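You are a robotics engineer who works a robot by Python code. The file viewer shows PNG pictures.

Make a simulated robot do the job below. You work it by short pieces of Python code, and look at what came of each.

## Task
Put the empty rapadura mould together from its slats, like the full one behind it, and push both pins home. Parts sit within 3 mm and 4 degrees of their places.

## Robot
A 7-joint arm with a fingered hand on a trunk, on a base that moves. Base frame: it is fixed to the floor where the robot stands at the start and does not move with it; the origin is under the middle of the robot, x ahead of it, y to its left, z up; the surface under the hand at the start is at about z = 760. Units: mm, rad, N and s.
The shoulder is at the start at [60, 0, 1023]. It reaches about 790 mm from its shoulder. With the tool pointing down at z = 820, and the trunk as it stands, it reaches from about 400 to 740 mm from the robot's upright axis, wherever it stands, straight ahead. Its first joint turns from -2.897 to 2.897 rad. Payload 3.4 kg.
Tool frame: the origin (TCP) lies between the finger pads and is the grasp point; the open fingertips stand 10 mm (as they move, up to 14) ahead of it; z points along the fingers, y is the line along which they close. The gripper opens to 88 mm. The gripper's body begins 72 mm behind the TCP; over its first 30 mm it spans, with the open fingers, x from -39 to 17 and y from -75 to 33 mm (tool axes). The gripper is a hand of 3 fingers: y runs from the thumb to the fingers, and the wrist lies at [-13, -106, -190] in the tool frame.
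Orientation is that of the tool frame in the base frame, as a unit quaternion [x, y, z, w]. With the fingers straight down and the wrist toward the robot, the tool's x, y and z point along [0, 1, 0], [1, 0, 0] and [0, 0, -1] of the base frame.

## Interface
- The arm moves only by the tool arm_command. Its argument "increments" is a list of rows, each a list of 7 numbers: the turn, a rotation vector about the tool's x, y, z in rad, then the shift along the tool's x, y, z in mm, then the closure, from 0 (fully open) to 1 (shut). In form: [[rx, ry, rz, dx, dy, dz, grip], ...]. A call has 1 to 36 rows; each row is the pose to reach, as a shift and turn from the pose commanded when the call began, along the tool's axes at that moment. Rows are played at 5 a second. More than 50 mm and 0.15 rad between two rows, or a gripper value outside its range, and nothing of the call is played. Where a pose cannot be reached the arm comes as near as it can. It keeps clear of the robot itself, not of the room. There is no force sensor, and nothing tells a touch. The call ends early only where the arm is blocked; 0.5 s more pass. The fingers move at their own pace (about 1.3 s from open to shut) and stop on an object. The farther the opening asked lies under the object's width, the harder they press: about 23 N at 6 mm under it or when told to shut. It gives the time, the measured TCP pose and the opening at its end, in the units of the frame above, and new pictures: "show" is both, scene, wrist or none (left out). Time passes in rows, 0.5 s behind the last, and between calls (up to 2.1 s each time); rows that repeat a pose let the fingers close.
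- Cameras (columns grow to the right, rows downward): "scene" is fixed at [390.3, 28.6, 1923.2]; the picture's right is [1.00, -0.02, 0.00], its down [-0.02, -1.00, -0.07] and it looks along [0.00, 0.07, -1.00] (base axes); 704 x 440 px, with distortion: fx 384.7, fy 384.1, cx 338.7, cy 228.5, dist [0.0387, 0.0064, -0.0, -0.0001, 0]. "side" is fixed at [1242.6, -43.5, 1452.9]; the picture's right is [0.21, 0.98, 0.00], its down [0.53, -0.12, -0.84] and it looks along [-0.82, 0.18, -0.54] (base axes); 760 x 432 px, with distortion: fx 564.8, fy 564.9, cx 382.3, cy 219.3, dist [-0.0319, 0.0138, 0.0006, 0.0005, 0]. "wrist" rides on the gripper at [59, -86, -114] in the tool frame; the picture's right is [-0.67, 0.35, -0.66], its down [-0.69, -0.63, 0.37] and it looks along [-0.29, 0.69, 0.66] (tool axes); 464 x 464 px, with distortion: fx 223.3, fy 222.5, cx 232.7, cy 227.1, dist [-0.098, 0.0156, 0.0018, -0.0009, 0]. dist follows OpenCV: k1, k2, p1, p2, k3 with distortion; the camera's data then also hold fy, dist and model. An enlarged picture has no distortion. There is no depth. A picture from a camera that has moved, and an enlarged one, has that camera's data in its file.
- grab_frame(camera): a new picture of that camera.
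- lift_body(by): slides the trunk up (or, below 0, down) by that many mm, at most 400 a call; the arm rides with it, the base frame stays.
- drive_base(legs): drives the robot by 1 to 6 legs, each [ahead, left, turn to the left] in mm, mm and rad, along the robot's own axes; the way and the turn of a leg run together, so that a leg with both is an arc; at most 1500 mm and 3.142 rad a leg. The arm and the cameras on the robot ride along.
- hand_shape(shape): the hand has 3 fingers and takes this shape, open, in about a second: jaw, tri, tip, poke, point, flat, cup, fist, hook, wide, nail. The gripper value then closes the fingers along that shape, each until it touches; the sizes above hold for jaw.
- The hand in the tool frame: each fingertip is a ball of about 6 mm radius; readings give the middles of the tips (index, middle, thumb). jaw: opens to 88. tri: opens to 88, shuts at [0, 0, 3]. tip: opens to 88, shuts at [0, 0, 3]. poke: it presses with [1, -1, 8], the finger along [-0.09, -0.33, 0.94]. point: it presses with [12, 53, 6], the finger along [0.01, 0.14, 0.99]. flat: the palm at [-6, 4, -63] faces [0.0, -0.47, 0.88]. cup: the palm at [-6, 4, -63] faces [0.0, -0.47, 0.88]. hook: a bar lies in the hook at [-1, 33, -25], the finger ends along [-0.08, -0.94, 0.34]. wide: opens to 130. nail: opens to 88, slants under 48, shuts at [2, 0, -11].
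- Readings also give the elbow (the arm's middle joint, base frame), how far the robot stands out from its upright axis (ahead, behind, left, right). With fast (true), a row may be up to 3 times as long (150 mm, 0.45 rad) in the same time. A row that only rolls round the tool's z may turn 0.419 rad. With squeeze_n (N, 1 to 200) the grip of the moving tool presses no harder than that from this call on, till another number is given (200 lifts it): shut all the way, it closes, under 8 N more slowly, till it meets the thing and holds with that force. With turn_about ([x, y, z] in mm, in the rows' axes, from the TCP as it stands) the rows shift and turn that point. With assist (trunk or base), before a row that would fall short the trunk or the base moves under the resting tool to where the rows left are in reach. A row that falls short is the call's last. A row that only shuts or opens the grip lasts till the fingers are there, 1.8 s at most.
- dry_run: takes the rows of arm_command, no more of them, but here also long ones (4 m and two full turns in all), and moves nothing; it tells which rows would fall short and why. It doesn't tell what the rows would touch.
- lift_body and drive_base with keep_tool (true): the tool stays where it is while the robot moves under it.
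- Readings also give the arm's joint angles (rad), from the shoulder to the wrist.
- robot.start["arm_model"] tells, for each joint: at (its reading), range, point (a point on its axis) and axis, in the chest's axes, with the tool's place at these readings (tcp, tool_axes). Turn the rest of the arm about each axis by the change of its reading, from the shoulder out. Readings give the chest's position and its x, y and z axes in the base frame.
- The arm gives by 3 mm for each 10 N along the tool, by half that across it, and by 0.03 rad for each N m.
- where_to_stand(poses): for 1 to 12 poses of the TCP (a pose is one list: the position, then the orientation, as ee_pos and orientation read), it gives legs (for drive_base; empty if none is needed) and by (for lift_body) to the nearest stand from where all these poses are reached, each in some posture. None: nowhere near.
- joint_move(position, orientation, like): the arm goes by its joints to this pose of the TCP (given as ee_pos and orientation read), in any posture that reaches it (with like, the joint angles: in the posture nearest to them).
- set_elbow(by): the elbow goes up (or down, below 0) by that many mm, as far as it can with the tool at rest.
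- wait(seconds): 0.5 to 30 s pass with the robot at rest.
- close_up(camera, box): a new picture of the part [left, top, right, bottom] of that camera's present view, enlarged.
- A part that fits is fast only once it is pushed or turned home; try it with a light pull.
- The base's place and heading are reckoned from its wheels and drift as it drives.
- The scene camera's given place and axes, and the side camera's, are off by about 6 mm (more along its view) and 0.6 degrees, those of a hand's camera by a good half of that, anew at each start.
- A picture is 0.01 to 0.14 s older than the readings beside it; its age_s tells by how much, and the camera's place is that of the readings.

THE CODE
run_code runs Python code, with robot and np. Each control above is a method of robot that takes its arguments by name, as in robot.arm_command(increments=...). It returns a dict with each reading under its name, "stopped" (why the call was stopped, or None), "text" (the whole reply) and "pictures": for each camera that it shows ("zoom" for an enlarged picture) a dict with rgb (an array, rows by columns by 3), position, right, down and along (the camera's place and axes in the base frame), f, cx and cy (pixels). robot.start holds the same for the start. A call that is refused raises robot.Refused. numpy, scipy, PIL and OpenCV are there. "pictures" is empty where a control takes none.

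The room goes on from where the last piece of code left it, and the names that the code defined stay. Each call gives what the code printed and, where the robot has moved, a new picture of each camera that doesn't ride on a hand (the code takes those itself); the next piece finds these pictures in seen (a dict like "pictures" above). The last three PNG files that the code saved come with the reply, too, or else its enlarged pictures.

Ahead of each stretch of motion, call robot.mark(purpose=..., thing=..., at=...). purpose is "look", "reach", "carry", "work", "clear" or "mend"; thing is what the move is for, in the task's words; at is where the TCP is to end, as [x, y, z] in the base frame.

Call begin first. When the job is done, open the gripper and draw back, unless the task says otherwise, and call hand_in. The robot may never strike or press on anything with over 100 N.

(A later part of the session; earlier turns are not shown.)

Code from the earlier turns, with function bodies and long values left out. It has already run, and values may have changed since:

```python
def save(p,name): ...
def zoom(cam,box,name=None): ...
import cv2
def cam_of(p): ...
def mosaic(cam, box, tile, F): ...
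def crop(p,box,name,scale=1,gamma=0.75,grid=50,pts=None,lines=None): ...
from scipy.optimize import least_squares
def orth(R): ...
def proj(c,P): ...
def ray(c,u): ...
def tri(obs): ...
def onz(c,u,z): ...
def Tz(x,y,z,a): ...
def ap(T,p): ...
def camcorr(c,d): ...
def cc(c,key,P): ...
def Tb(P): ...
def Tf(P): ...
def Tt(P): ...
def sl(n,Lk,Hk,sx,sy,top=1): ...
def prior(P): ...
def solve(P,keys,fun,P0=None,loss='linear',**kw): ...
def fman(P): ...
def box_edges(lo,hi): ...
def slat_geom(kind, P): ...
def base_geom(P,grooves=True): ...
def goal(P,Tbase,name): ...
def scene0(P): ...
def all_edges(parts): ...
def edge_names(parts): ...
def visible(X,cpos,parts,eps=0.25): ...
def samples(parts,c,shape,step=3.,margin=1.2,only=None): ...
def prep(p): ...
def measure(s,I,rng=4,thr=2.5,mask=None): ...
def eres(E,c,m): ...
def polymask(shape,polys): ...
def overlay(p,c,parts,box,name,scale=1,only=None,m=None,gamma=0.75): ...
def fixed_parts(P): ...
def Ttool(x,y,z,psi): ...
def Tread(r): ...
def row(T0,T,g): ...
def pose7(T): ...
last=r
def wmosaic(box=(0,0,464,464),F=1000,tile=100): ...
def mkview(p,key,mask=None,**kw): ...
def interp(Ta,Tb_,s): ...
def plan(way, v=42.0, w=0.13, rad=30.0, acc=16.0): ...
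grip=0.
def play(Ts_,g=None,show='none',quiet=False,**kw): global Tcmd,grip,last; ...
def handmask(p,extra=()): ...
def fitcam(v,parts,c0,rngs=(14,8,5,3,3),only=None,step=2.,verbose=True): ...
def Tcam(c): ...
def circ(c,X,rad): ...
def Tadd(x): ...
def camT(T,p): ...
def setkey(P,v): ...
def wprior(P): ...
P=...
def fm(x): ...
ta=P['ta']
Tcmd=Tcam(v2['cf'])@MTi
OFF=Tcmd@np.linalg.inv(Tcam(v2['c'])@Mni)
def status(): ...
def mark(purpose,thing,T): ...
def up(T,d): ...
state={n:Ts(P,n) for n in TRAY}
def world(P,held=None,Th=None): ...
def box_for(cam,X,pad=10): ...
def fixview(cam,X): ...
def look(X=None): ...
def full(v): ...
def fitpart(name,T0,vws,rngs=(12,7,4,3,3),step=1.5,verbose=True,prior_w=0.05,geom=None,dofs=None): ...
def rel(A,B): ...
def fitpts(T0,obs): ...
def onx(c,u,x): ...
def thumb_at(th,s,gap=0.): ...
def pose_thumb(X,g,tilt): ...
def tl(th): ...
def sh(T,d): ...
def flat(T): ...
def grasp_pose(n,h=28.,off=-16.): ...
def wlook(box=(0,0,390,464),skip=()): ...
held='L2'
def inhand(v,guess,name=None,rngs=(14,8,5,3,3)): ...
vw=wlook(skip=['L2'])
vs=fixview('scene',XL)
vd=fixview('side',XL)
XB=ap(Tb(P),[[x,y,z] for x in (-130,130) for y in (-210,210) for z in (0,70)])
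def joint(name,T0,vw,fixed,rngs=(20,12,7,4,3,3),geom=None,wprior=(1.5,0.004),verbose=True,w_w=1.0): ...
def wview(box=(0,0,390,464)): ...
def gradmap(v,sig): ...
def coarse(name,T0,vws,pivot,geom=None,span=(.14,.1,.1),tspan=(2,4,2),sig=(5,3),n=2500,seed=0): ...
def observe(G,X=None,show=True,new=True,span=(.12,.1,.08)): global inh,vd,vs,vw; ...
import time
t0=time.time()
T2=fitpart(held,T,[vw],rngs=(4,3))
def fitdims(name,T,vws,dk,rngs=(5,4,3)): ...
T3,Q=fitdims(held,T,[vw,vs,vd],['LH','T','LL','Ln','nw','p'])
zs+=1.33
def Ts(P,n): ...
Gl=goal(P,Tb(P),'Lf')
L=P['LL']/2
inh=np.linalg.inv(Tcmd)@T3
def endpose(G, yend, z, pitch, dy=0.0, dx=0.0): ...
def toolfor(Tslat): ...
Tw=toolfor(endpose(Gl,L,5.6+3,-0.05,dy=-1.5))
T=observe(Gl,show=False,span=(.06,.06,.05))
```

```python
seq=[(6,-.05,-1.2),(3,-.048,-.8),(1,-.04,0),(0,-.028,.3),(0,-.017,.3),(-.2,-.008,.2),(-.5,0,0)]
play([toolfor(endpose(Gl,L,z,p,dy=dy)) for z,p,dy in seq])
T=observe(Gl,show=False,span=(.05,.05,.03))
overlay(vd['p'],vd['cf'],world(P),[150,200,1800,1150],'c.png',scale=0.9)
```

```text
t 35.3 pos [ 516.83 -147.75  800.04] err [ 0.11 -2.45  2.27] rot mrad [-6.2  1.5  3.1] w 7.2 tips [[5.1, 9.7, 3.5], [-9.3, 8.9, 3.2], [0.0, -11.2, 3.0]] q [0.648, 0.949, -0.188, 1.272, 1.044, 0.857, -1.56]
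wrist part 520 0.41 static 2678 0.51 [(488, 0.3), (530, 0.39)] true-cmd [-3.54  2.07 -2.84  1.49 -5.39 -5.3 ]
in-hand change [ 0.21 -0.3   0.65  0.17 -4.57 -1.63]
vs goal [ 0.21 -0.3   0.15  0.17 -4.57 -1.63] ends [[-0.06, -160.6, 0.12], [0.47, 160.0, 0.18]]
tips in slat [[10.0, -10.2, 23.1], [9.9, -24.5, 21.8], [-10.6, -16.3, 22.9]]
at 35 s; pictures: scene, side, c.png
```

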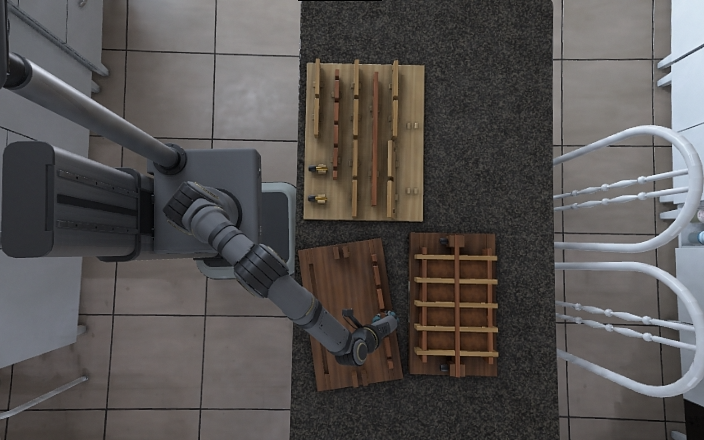

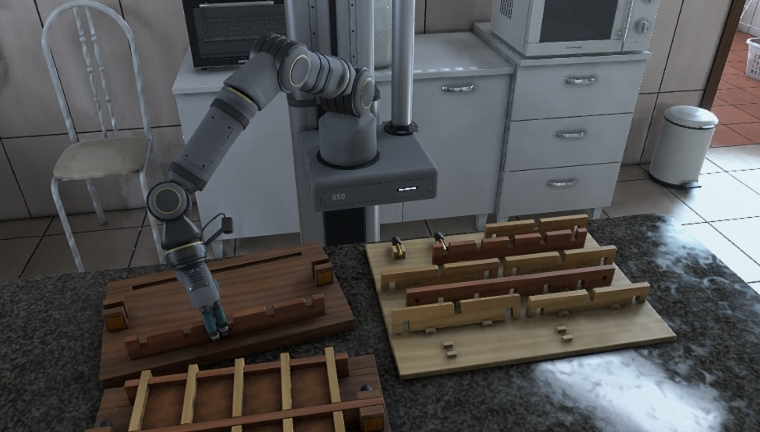

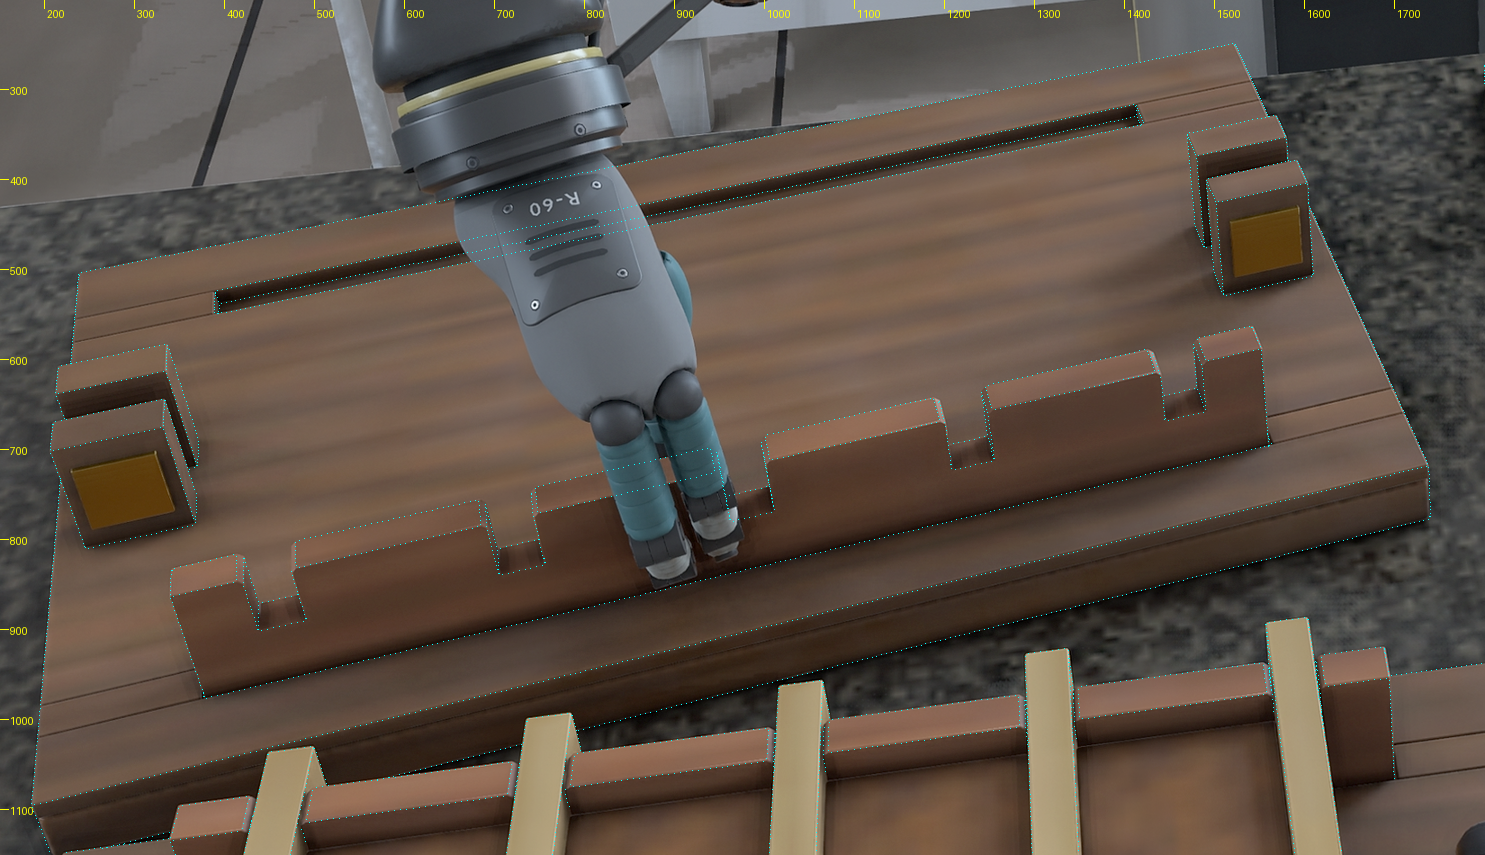

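```python
state[held]=T; held=None
mark('clear','long slat',up(Tcmd,55))
play([Tcmd],g=0.6,quiet=True)
def grasp_pose(n,h=27.,off=-16.):
    T=flat(state[n]); X=ap(T,[0,off,h]); return Ttool(*X,np.arctan2(-T[0,1],T[1,1]))
Tg=grasp_pose('L1',26,-16)
mark('reach','long slat',Tg)
path=plan([up(Tcmd,65),up(Tg,70),up(Tg,32)],v=44,rad=32,acc=12)
print(len(path)); play(path)
vw=wlook()
overlay(vw['p'],vw['cf'],world(P),[0,0,2000,2400],'a.png',scale=0.45)
print('tips in slat',ap(np.linalg.inv(state['L1'])@vw['T'],last['fingertips']))
```

```text
18
t 41.4 pos [394.59 398.89 826.13] err [-1.6  -0.63  0.04] rot mrad [-2.1  1.   4.9] w 34.8 tips [[4.9, 23.2, 3.0], [-8.8, 22.4, 2.3], [-0.4, -24.1, 1.8]] q [-1.862, 0.812, -1.192, 2.159, 0.819, 0.283, 0.25]
n 2183 med 0.5 dpos(cam) [-0.11  1.37  0.59] dpos(world) [-0.52 -1.02 -0.96]
true-cmd [-1.35 -3.2   0.45  0.67 -2.16 -5.13]
tips in slat [[ 19.98 -12.34  54.53]
 [ 19.25 -26.04  55.26]
 [-27.29 -17.88  55.77]]
at 41 s; pictures: scene, side, a.png
```

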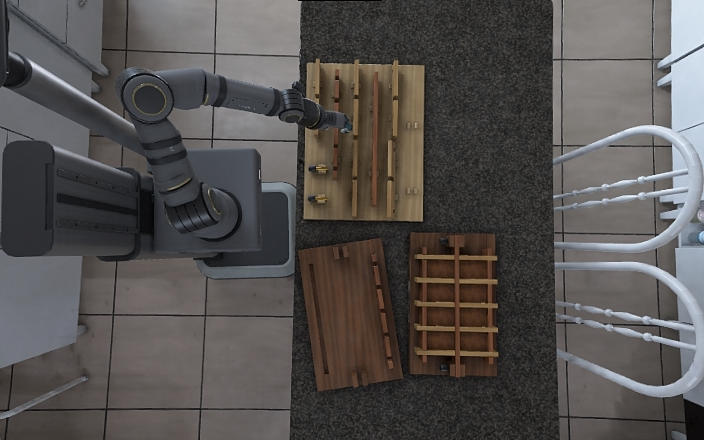

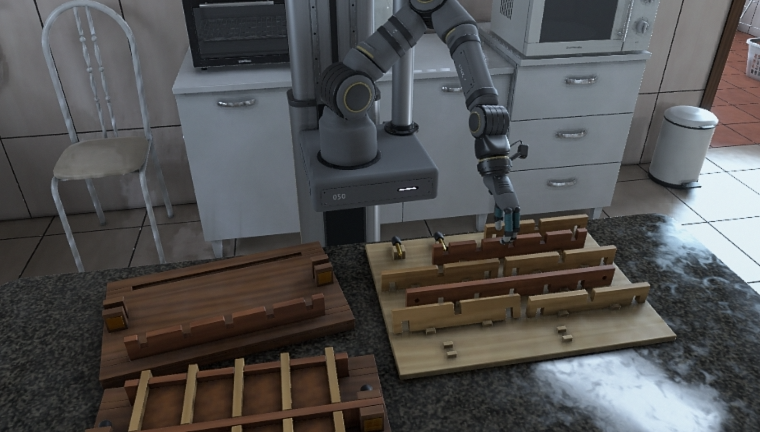

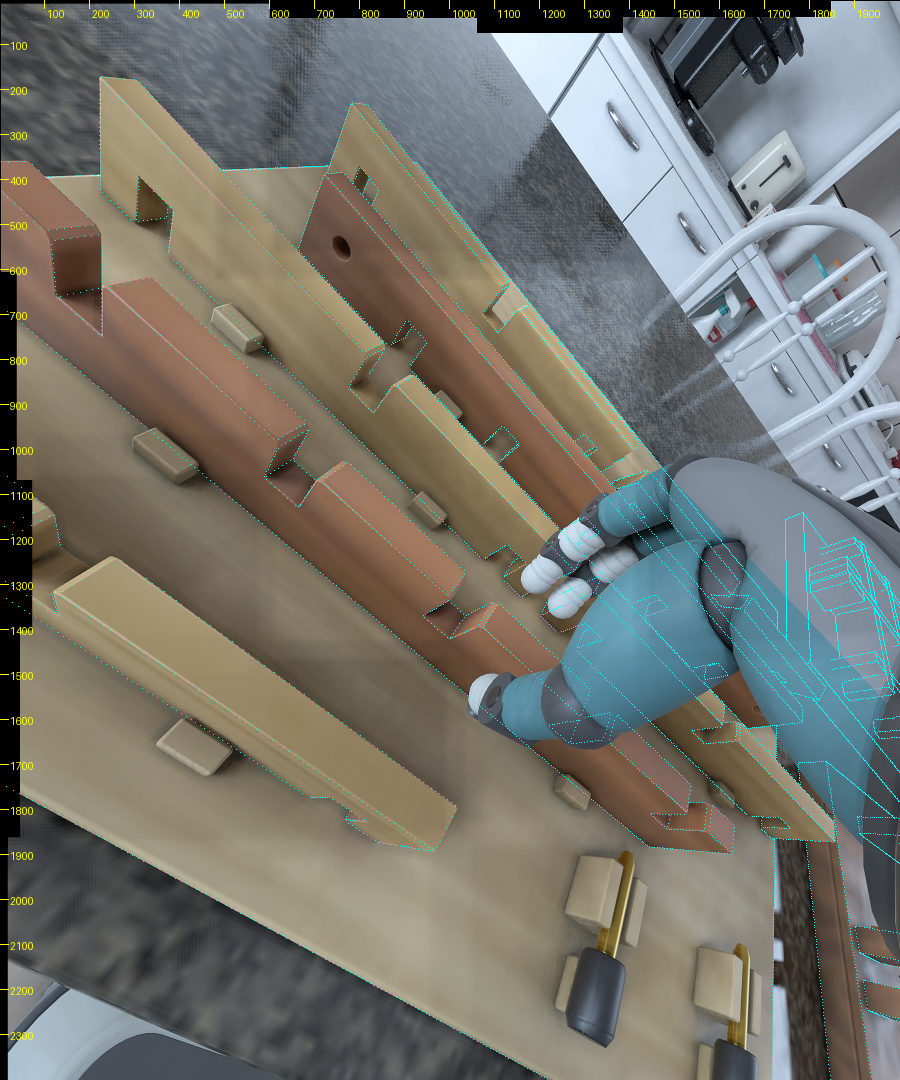

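```python
vw_pins=vw
Tcmd=vw['T'].copy()
Tg=sh(grasp_pose('L1',25.5,-15.5),[0.4,0,0])
play(plan([up(Tg,22),Tg],v=16,acc=8,rad=8),quiet=True)
play([Tg],g=1.0,squeeze_n=12)
held='L1'; inh=np.linalg.inv(Tcmd)@state[held]
Gl=goal(P,Tb(P),'Ln')
mark('carry','long slat',toolfor(Gl))
play(plan([up(Tg,68)],v=20,acc=6))
def around(T,Lh=165): return ap(T,[[x,y,z] for x in (-30,30) for y in (-Lh,Lh) for z in (0,50)])
T=observe(up(flat(state[held]),68),X=around(Tcmd@inh),show=False)
overlay(vw['p'],vw['cf'],world(P),[0,0,2000,2400],'a.png',scale=0.45)
overlay(vd['p'],vd['cf'],world(P),full(vd),'c.png',scale=0.8)
```

```text
t 44.7 pos [398.26 399.6  794.33] err [ 1.66 -0.42  0.73] rot mrad [-6.4 -0.4 -6.4] w 6.3 tips [[5.5, 8.1, 3.0], [-10.4, 8.9, 3.0], [0.1, -10.9, 3.1]] q [-1.749, 0.848, -1.051, 2.133, 0.866, 0.199, 0.241]
t 46.4 pos [397.72 400.26 862.53] err [1.12 0.24 0.93] rot mrad [-6.4 -0.4 -6.4] w 6.2 tips [[5.5, 8.1, 3.0], [-8.6, 8.3, 3.1], [0.1, -10.9, 3.1]] q [-1.941, 0.801, -1.333, 2.131, 0.74, 0.398, 0.295]
wrist part 594 0.34 static 2047 0.44 [(827, 0.36), (801, 0.41)] true-cmd [-0.33  0.98 -0.46 -0.2  -2.5   5.1 ]
in-hand change [ -0.03  -1.44  -0.48 -72.42  -3.22  -1.81]
vs goal [ -0.03  -1.44  -0.48 -72.42  -3.22  -1.81] ends [[-0.34, -161.32, 11.12], [0.28, 158.44, -12.08]]
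tips in slat [[9.6, -10.6, 22.7], [9.8, -24.6, 21.6], [-9.4, -15.9, 22.3]]
at 46 s; pictures: scene, side, a.png, c.png
```

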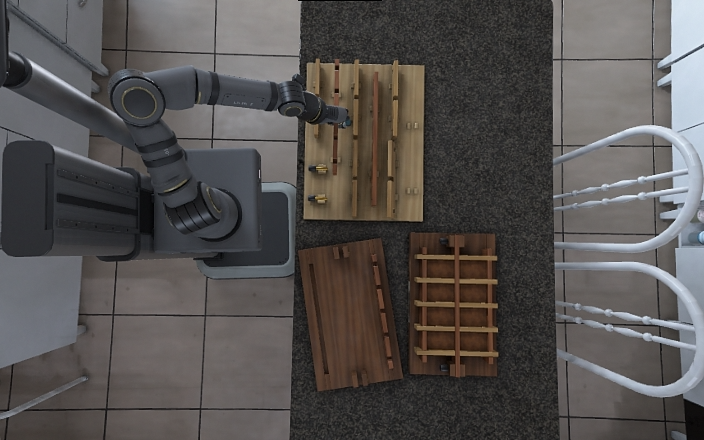

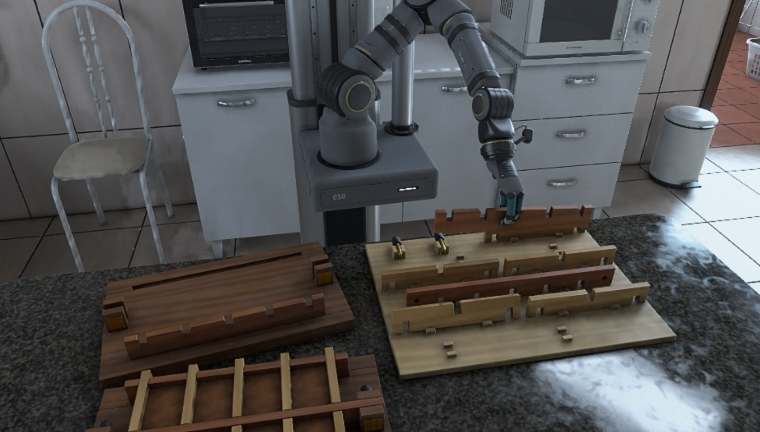

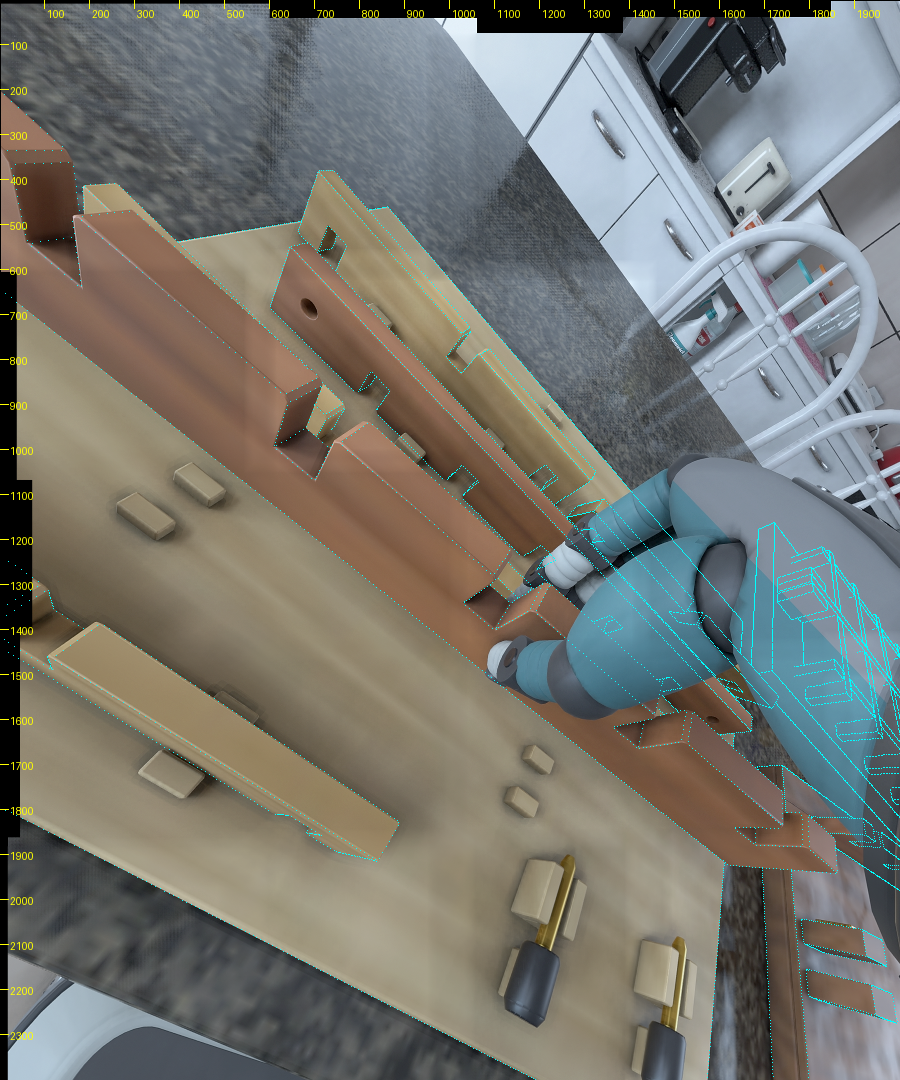

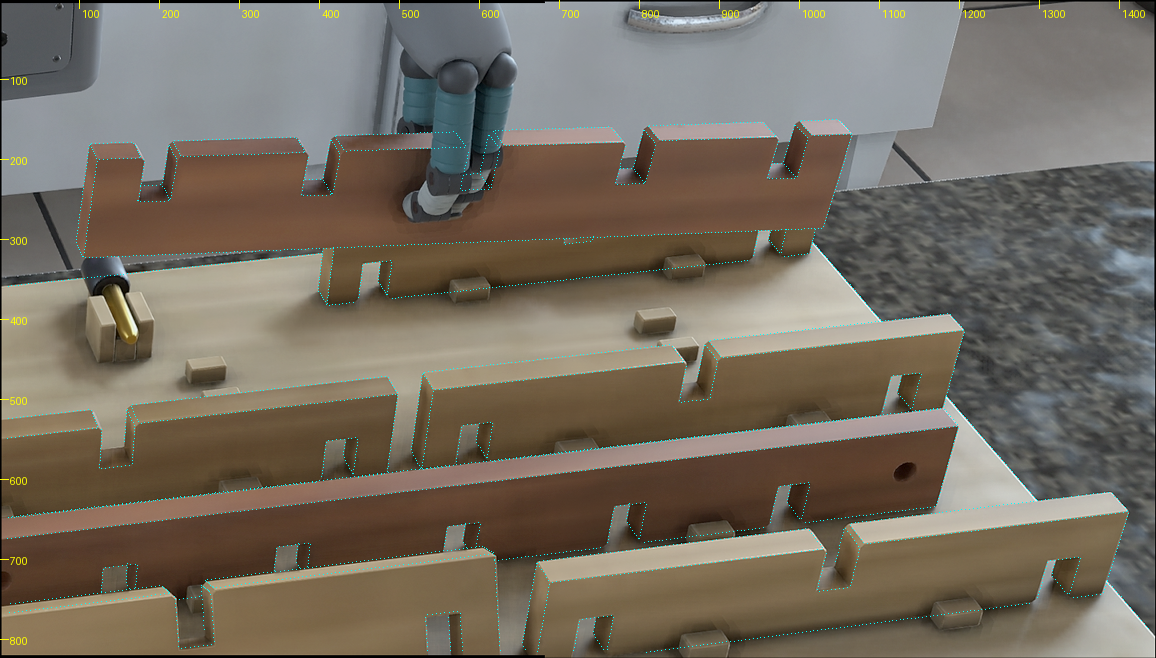

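```python
Tsl=state[held]
w1=toolfor(endpose(Gl,L,75,-0.02)); w2=toolfor(endpose(Gl,L,5.6+14,-0.025,dy=-1.5))
path=plan([up(w1,0)@np.eye(4),w2],v=40,rad=30,acc=9)
# rise a little at the start of the carry
mid=interp(Tcmd,w1,0.2); mid[2,3]=w1[2,3]+4
path=plan([mid,w1,w2],v=40,rad=30,acc=9); print(len(path),w1[2,3],Tcmd[2,3])
play(path)
T=observe(Gl,show=False)
overlay(vw['p'],vw['cf'],world(P),[0,0,2100,2400],'a.png',scale=0.45)
overlay(vd['p'],vd['cf'],world(P),[150,50,1800,1100],'c.png',scale=0.8)
```

```text
20 877.5463195721775 861.5939014745303
t 48.5 pos [379.68 229.58 881.43] err [ 43.6  401.67  58.4 ] rot mrad [ -34.2    2.4 -120.2] w 6.2 tips [[5.5, 8.1, 3.0], [-9.0, 8.9, 3.3], [0.1, -11.1, 1.6]] q [-2.417, 0.255, -2.164, 2.56, 0.393, 0.112, -0.073]
wrist part 190 0.14 static 2676 0.42 [(640, 0.36), (146, 1.17)] true-cmd [395.37  95.33 -40.35   0.21 -33.19 121.03]
in-hand change [  1.69  -0.05  -3.33 -72.4   59.5    4.48]
vs goal [  1.69  -1.58  20.28 -97.4   59.56   3.73] ends [[2.75, -161.12, 35.84], [0.63, 157.96, 4.72]]
tips in slat [[97.4, 371.9, 127.1], [96.5, 357.6, 125.1], [77.7, 368.8, 127.1]]
at 49 s; pictures: scene, side, a.png, c.png
```

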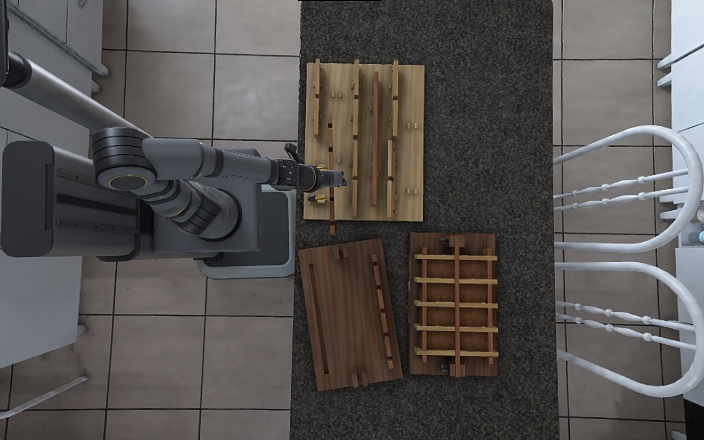

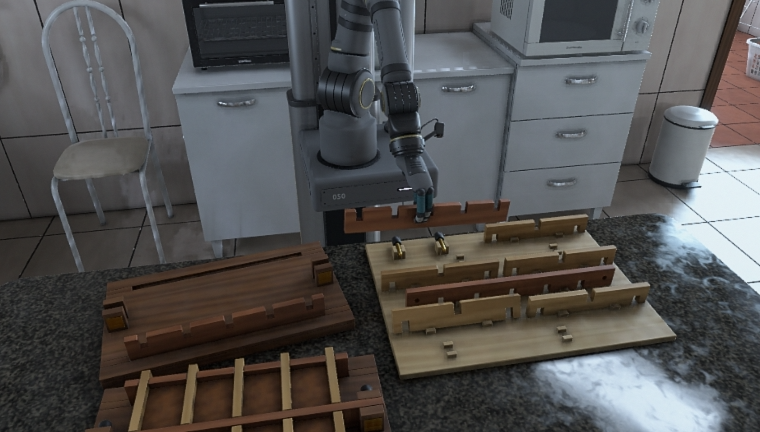

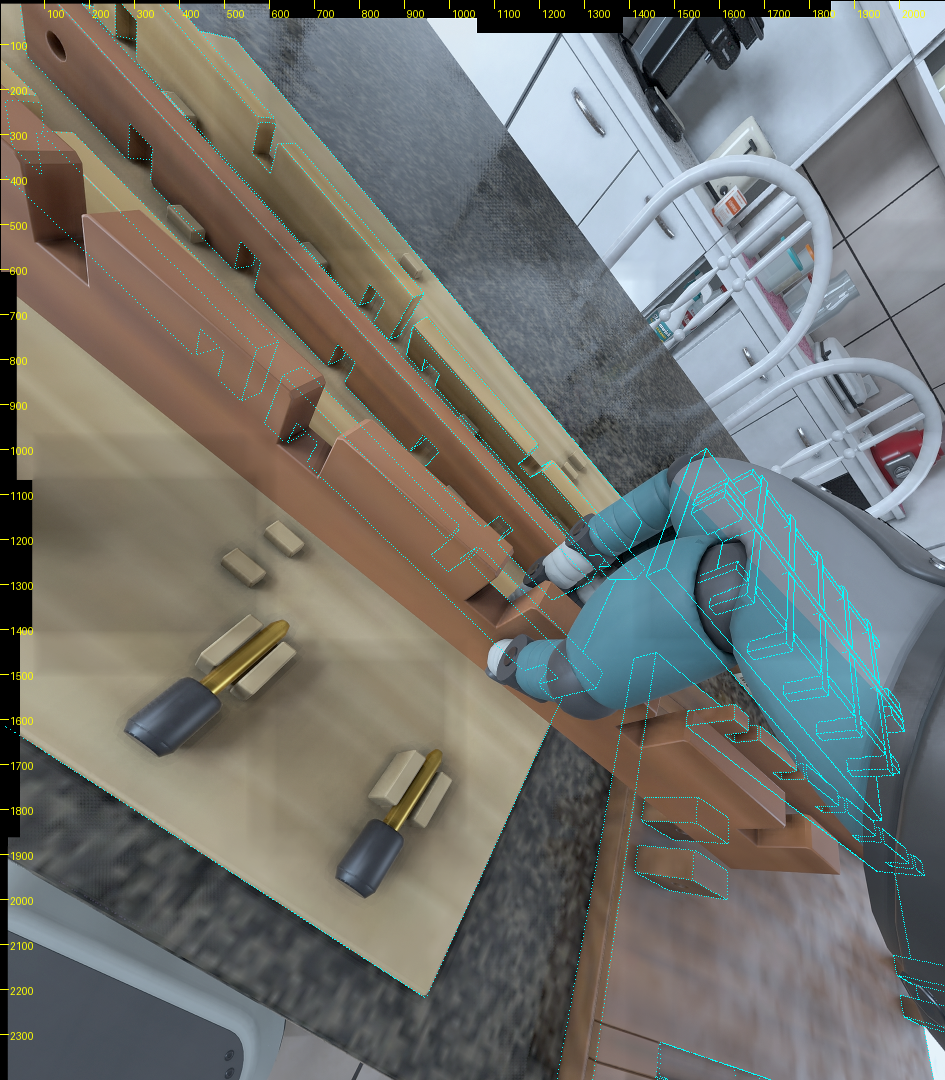

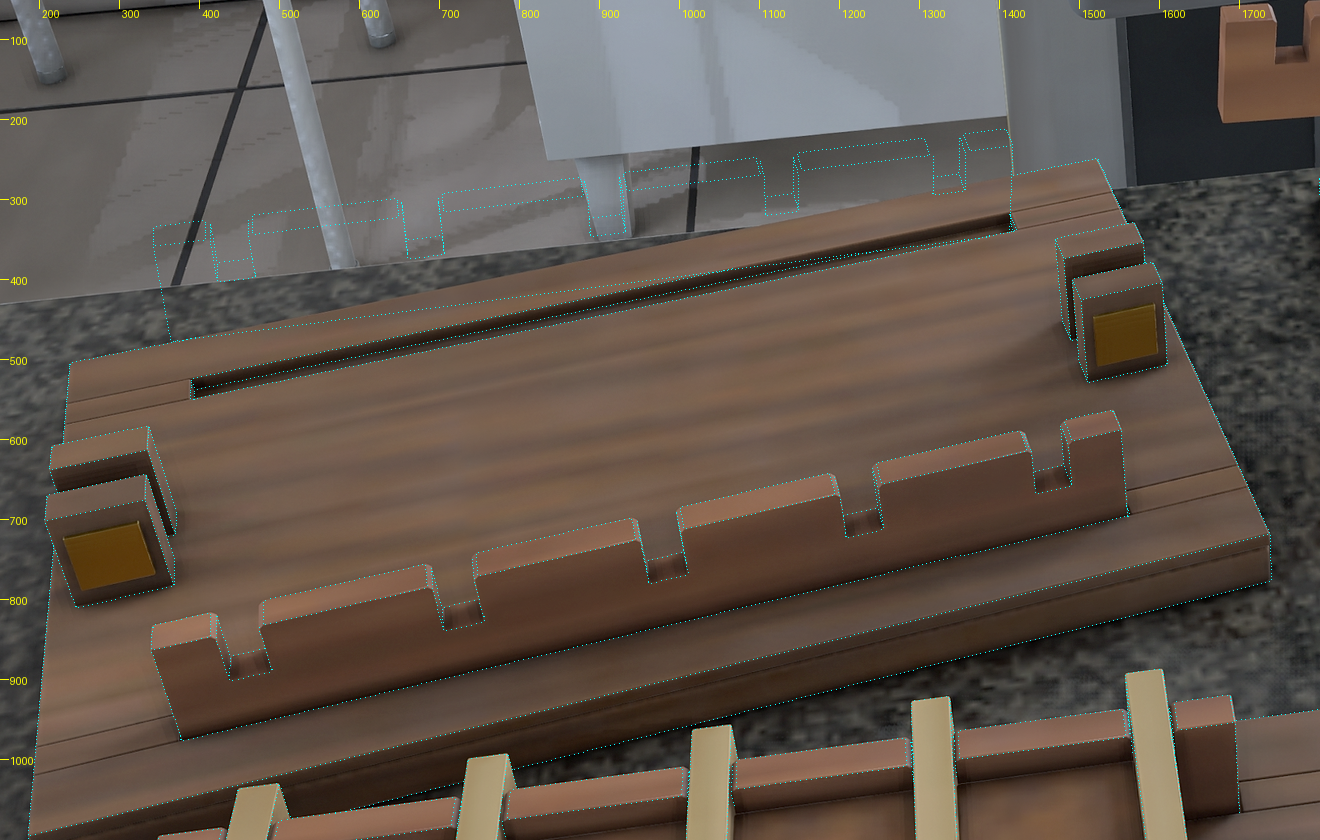

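```python
print(last['text'])
vw_pins2=vw
inh_bad=inh
Ttrue=vw['T']
guess=np.linalg.inv(Ttool(*Tg[:3,3],ta))@Ts(P,'L1')@Tadd([0,-1.4,-.5,-.075,0,0])
Tcmd=Ttrue.copy(); inh=guess
T=observe(up(Ts(P,'L1'),80),X=around(Tcmd@inh),show=False)
for bx_ in (430,460,490):
    w1=toolfor(endpose(Gl,L,75,-0.02)); w2=toolfor(endpose(Gl,L,5.6+14,-0.025,dy=-1.5))
    m1=interp(Tcmd,w1,0.2); m1[0,3]=bx_; m2=interp(Tcmd,w1,0.5); m2[0,3]=bx_-10
    path=plan([m1,m2,w1,w2],v=40,rad=45,acc=9)
    print(bx_,len(path),robot.dry_run(increments=[row(Tcmd,T_,1) for T_ in path])['text'])
```

```text
clock: 48.5
ee_pos: [382.2, 220.4, 884.2]
orientation: [0.704, 0.71, 0.002, -0.007]
grip_width: 6.2
shape: jaw
fingertips: [[5.5, 8.1, 3.0], [-9.0, 8.9, 3.3], [0.1, -11.1, 1.6]]
joint angles: [-2.417, 0.255, -2.164, 2.56, 0.393, 0.112, -0.073]
elbow: [44.8, 189.4, 1279.9]
out of reach, approached as far as the arm can: row 7 (row 7: joint 4 at its end (1 is at the shoulder); short by 25.0 mm and 0.0 rad)
joints allow a turn about the tool's z of: [0.175, 0.0]
trunk travel left (down, up): [-496.0, 94.0]
robot x, y, heading: [0.1, 142.8, -0.001]
stands out: [426.0, 245.0, 263.0, 263.0]
chest position: [-0.7, 140.0, 1023.4]
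chest axes: [[1.0, 0.0015, 0.0006], [-0.0015, 1.0, -0.0008], [-0.0006, 0.0008, 1.0]]
wrist part 589 0.3 static 2642 0.44 [(744, 0.44), (857, 0.38)] true-cmd [-0.09  0.01  0.04  0.08  0.33 -0.05]
in-hand change [-0.94  0.23 -0.06  1.35  9.96 -5.2 ]
vs goal [ -10.31 -171.56    7.8   -60.48   15.48   41.54] ends [[-3.58, -331.43, 17.43], [-17.03, -11.69, -1.84]]
tips in slat [[9.3, -10.5, 22.4], [10.2, -25.0, 21.0], [-9.9, -16.1, 23.2]]
430 16 every row is in reach
fingertips at the last pose, as now bent (base frame): [[348.0, -175.0, 825.0], [350.0, -189.0, 824.0], [329.0, -183.0, 825.0]]
460 17 every row is in reach
fingertips at the last pose, as now bent (base frame): [[348.0, -175.0, 825.0], [350.0, -189.0, 824.0], [329.0, -183.0, 825.0]]
490 17 every row is in reach
fingertips at the last pose, as now bent (base frame): [[348.0, -175.0, 825.0], [350.0, -189.0, 824.0], [329.0, -183.0, 825.0]]
at 49 s; pictures: scene, side, 825_zoom.png, 826_zoom.png, 827_zoom.png
```

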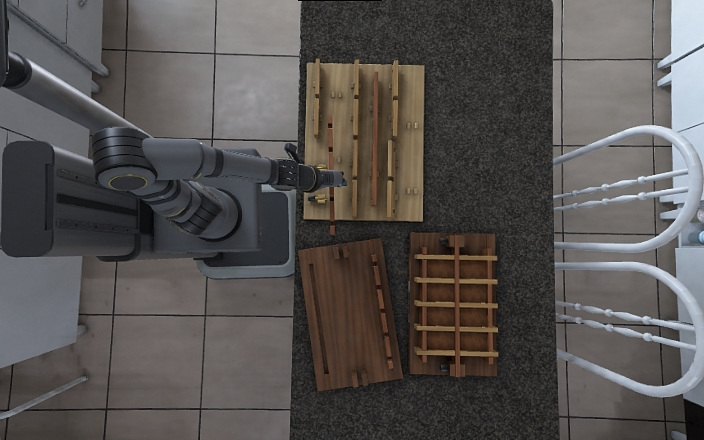

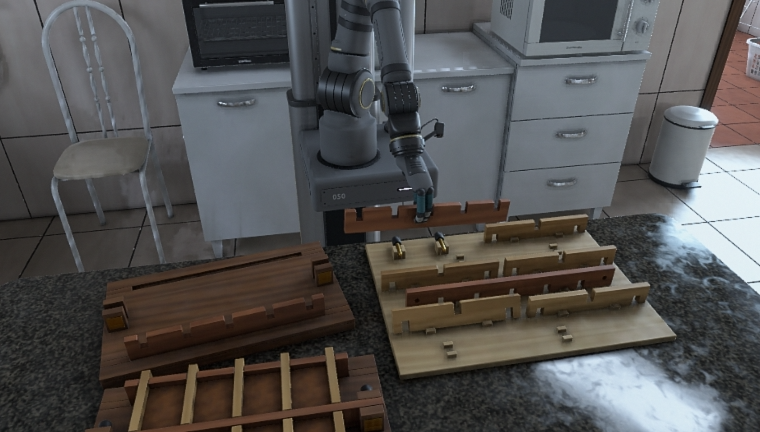

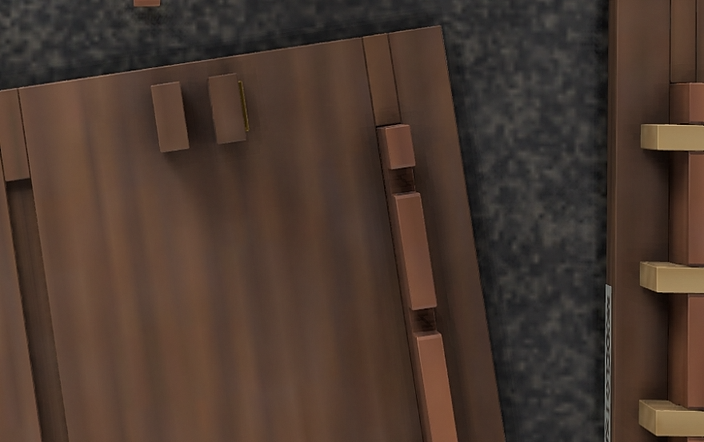

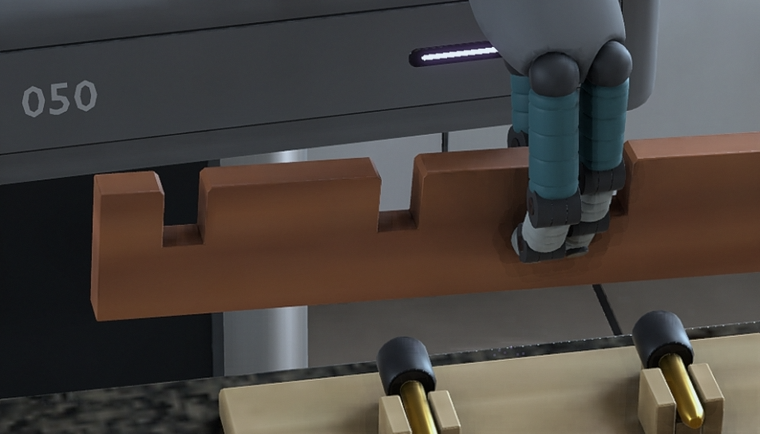

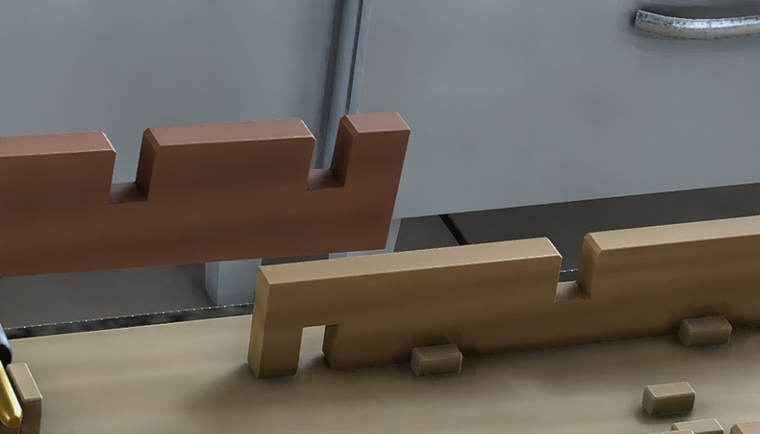

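```python
def play(Ts_,g=None,show='none',quiet=False,**kw):
    global Tcmd,last,grip
    n=len(Ts_)
    gs=[grip]*n if g is None else (list(g) if hasattr(g,'__len__') else [g]*n)
    rows=[row(Tcmd,T,x) for T,x in zip(Ts_,gs)]
    d=robot.dry_run(increments=rows)
    if not d['text'].startswith('every row'): raise RuntimeError(d['text'])
    r=robot.arm_command(increments=rows,show=show,**kw)
    last=r; grip=gs[-1]; Tcmd=Ts_[-1]
    if r['stopped'] or 'out of reach' in r['text']:
        Tcmd=OFF@Tread(r); raise RuntimeError(r['text'])
    if not quiet: status()
    return r
m1=interp(Tcmd,w1,0.2); m1[0,3]=440; m2=interp(Tcmd,w1,0.5); m2[0,3]=425
play(plan([m1,m2,w1,w2],v=38,rad=45,acc=9))
T=observe(Gl,show=False)
overlay(vw['p'],vw['cf'],world(P),[0,0,2100,2400],'a.png',scale=0.45)
overlay(vd['p'],vd['cf'],world(P),[150,50,1800,1100],'c.png',scale=0.8)
```

```text
t 52.2 pos [ 336.79 -173.19  824.79] err [ 0.04 -0.89  1.68] rot mrad [ 1.4 -5.1 -4. ] w 6.2 tips [[5.5, 8.1, 3.0], [-9.0, 8.9, 3.3], [0.1, -11.1, 1.6]] q [-1.326, -0.763, -2.293, 1.857, 0.185, 0.574, -1.431]
wrist part 616 0.36 static 4740 0.43 [(437, 0.35), (751, 0.35)] true-cmd [-3.81  1.15 -1.27 -5.27  2.92  3.05]
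in-hand change [  1.34  -4.25   0.56 -27.63   6.11  -6.04]
vs goal [  1.34  -5.68  24.27 -52.63   6.04  -6.12] ends [[0.39, -165.76, 32.71], [2.3, 154.39, 15.83]]
tips in slat [[9.0, -10.7, 22.7], [10.0, -25.1, 20.9], [-10.1, -16.3, 23.1]]
at 52 s; pictures: scene, side, a.png, c.png
```

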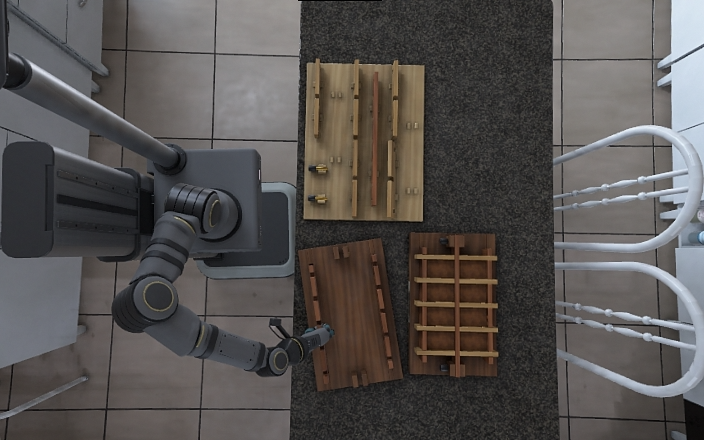

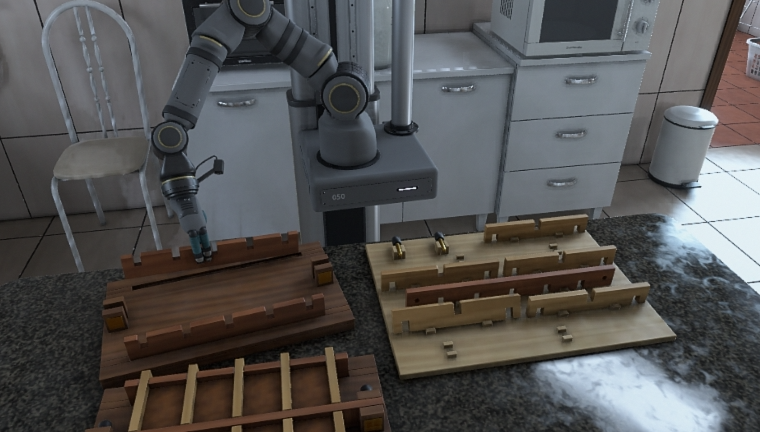

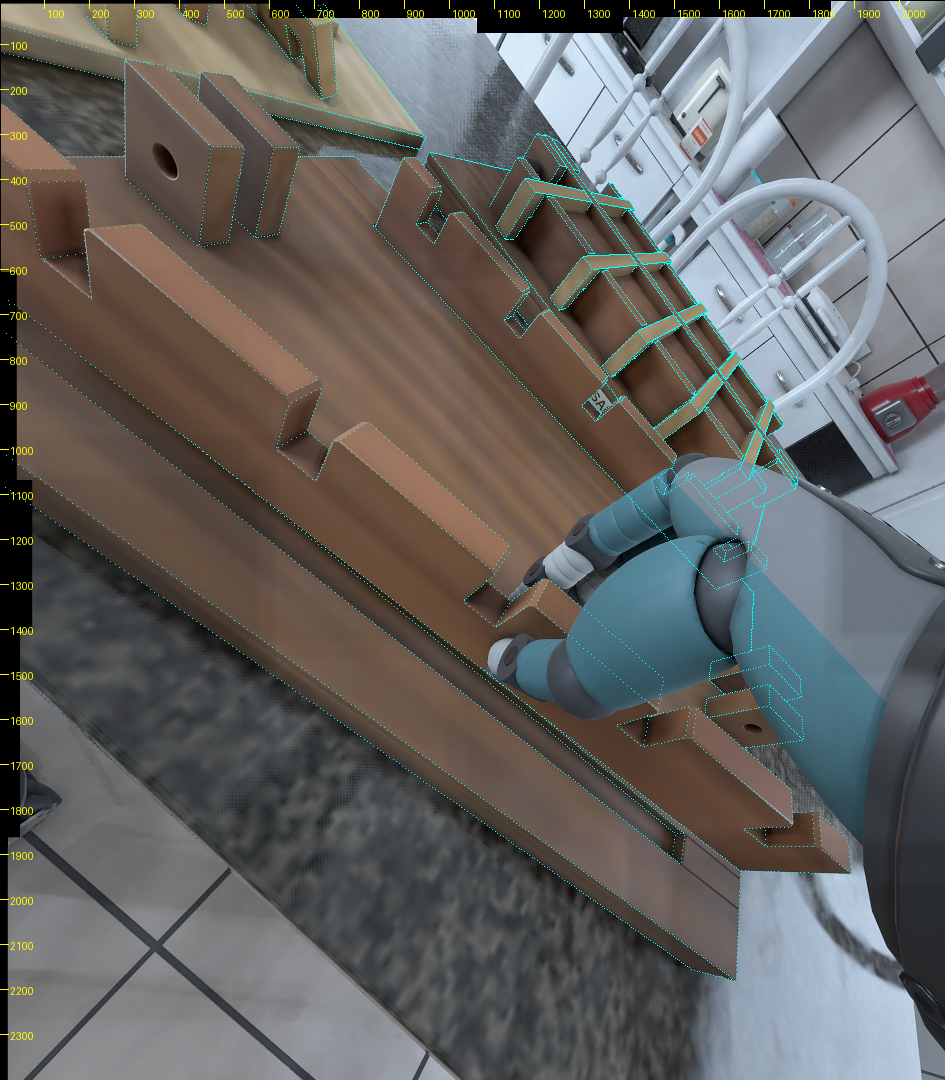

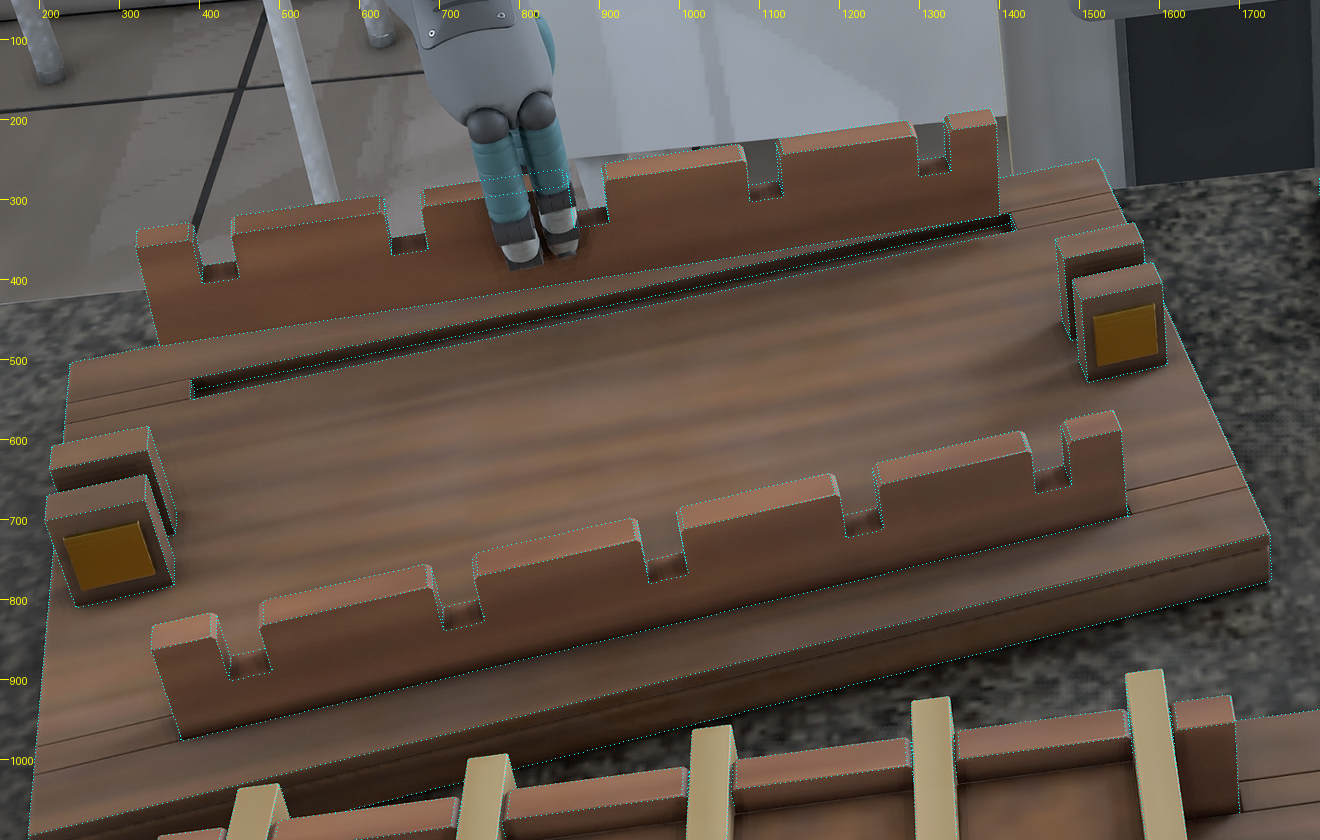

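```python
vw_holes=vw
play(plan([toolfor(endpose(Gl,L,5.6+2.5,-0.05,dy=-1.5))],v=6,w=0.03,acc=3))
T=observe(Gl,show=False,span=(.05,.05,.04))
e=ap(np.linalg.inv(Gl)@T,[[0,-L,0],[0,L,0]])
if abs(e[1,0])<0.9 and abs(e[0,0])<1.8:
    seq=[(6,-.05,-1.2),(3,-.048,-.8),(1,-.04,0),(0,-.028,.3),(0,-.017,.4),(-.2,-.008,.3),(-.5,0,0.1)]
    play([toolfor(endpose(Gl,L,z,p,dy=dy)) for z,p,dy in seq])
    T=observe(Gl,show=False,span=(.05,.05,.03))
overlay(vd['p'],vd['cf'],world(P),[150,50,1800,1100],'c.png',scale=0.8)
```

```text
t 53.7 pos [ 335.69 -170.58  816.19] err [ 0.88 -2.39  1.28] rot mrad [-0.6  1.7 -1.8] w 6.2 tips [[5.5, 8.1, 3.0], [-9.0, 8.9, 3.3], [0.1, -11.1, 1.6]] q [-1.321, -0.78, -2.293, 1.876, 0.178, 0.552, -1.447]
wrist part 616 0.27 static 4599 0.42 [(425, 0.27), (724, 0.29)] true-cmd [-3.25  1.57 -0.9  -0.05 -0.06  1.19]
in-hand change [ 0.26  0.45 -0.44 -4.88  5.54  2.61]
vs goal [  0.26  -0.87  15.64 -54.88   5.61   2.47] ends [[0.68, -160.93, 24.44], [-0.16, 159.19, 6.85]]
tips in slat [[9.0, -10.6, 22.8], [10.0, -25.0, 21.0], [-10.2, -16.3, 23.2]]
t 55.7 pos [ 333.88 -168.47  800.39] err [-0.55  0.17  2.31] rot mrad [-1.3 -7.3  0.7] w 7.8 tips [[4.4, 7.7, 3.2], [-9.0, 8.9, 3.3], [0.1, -11.1, 1.6]] q [-1.34, -0.855, -2.321, 1.829, 0.166, 0.579, -1.445]
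wrist part 447 0.47 static 4352 0.45 [(425, 0.2), (557, 0.36)] true-cmd [-2.36  1.66 -0.89 -4.78 -0.48 -0.82]
in-hand change [-0.28  0.37  0.71  0.44  2.74  1.93]
vs goal [-0.28  0.47  0.21  0.44  2.74  1.93] ends [[0.03, -159.83, 0.14], [-0.59, 160.77, 0.28]]
tips in slat [[8.9, -11.2, 21.9], [10.3, -24.5, 20.5], [-9.9, -15.8, 22.5]]
at 56 s; pictures: scene, side, c.png
```

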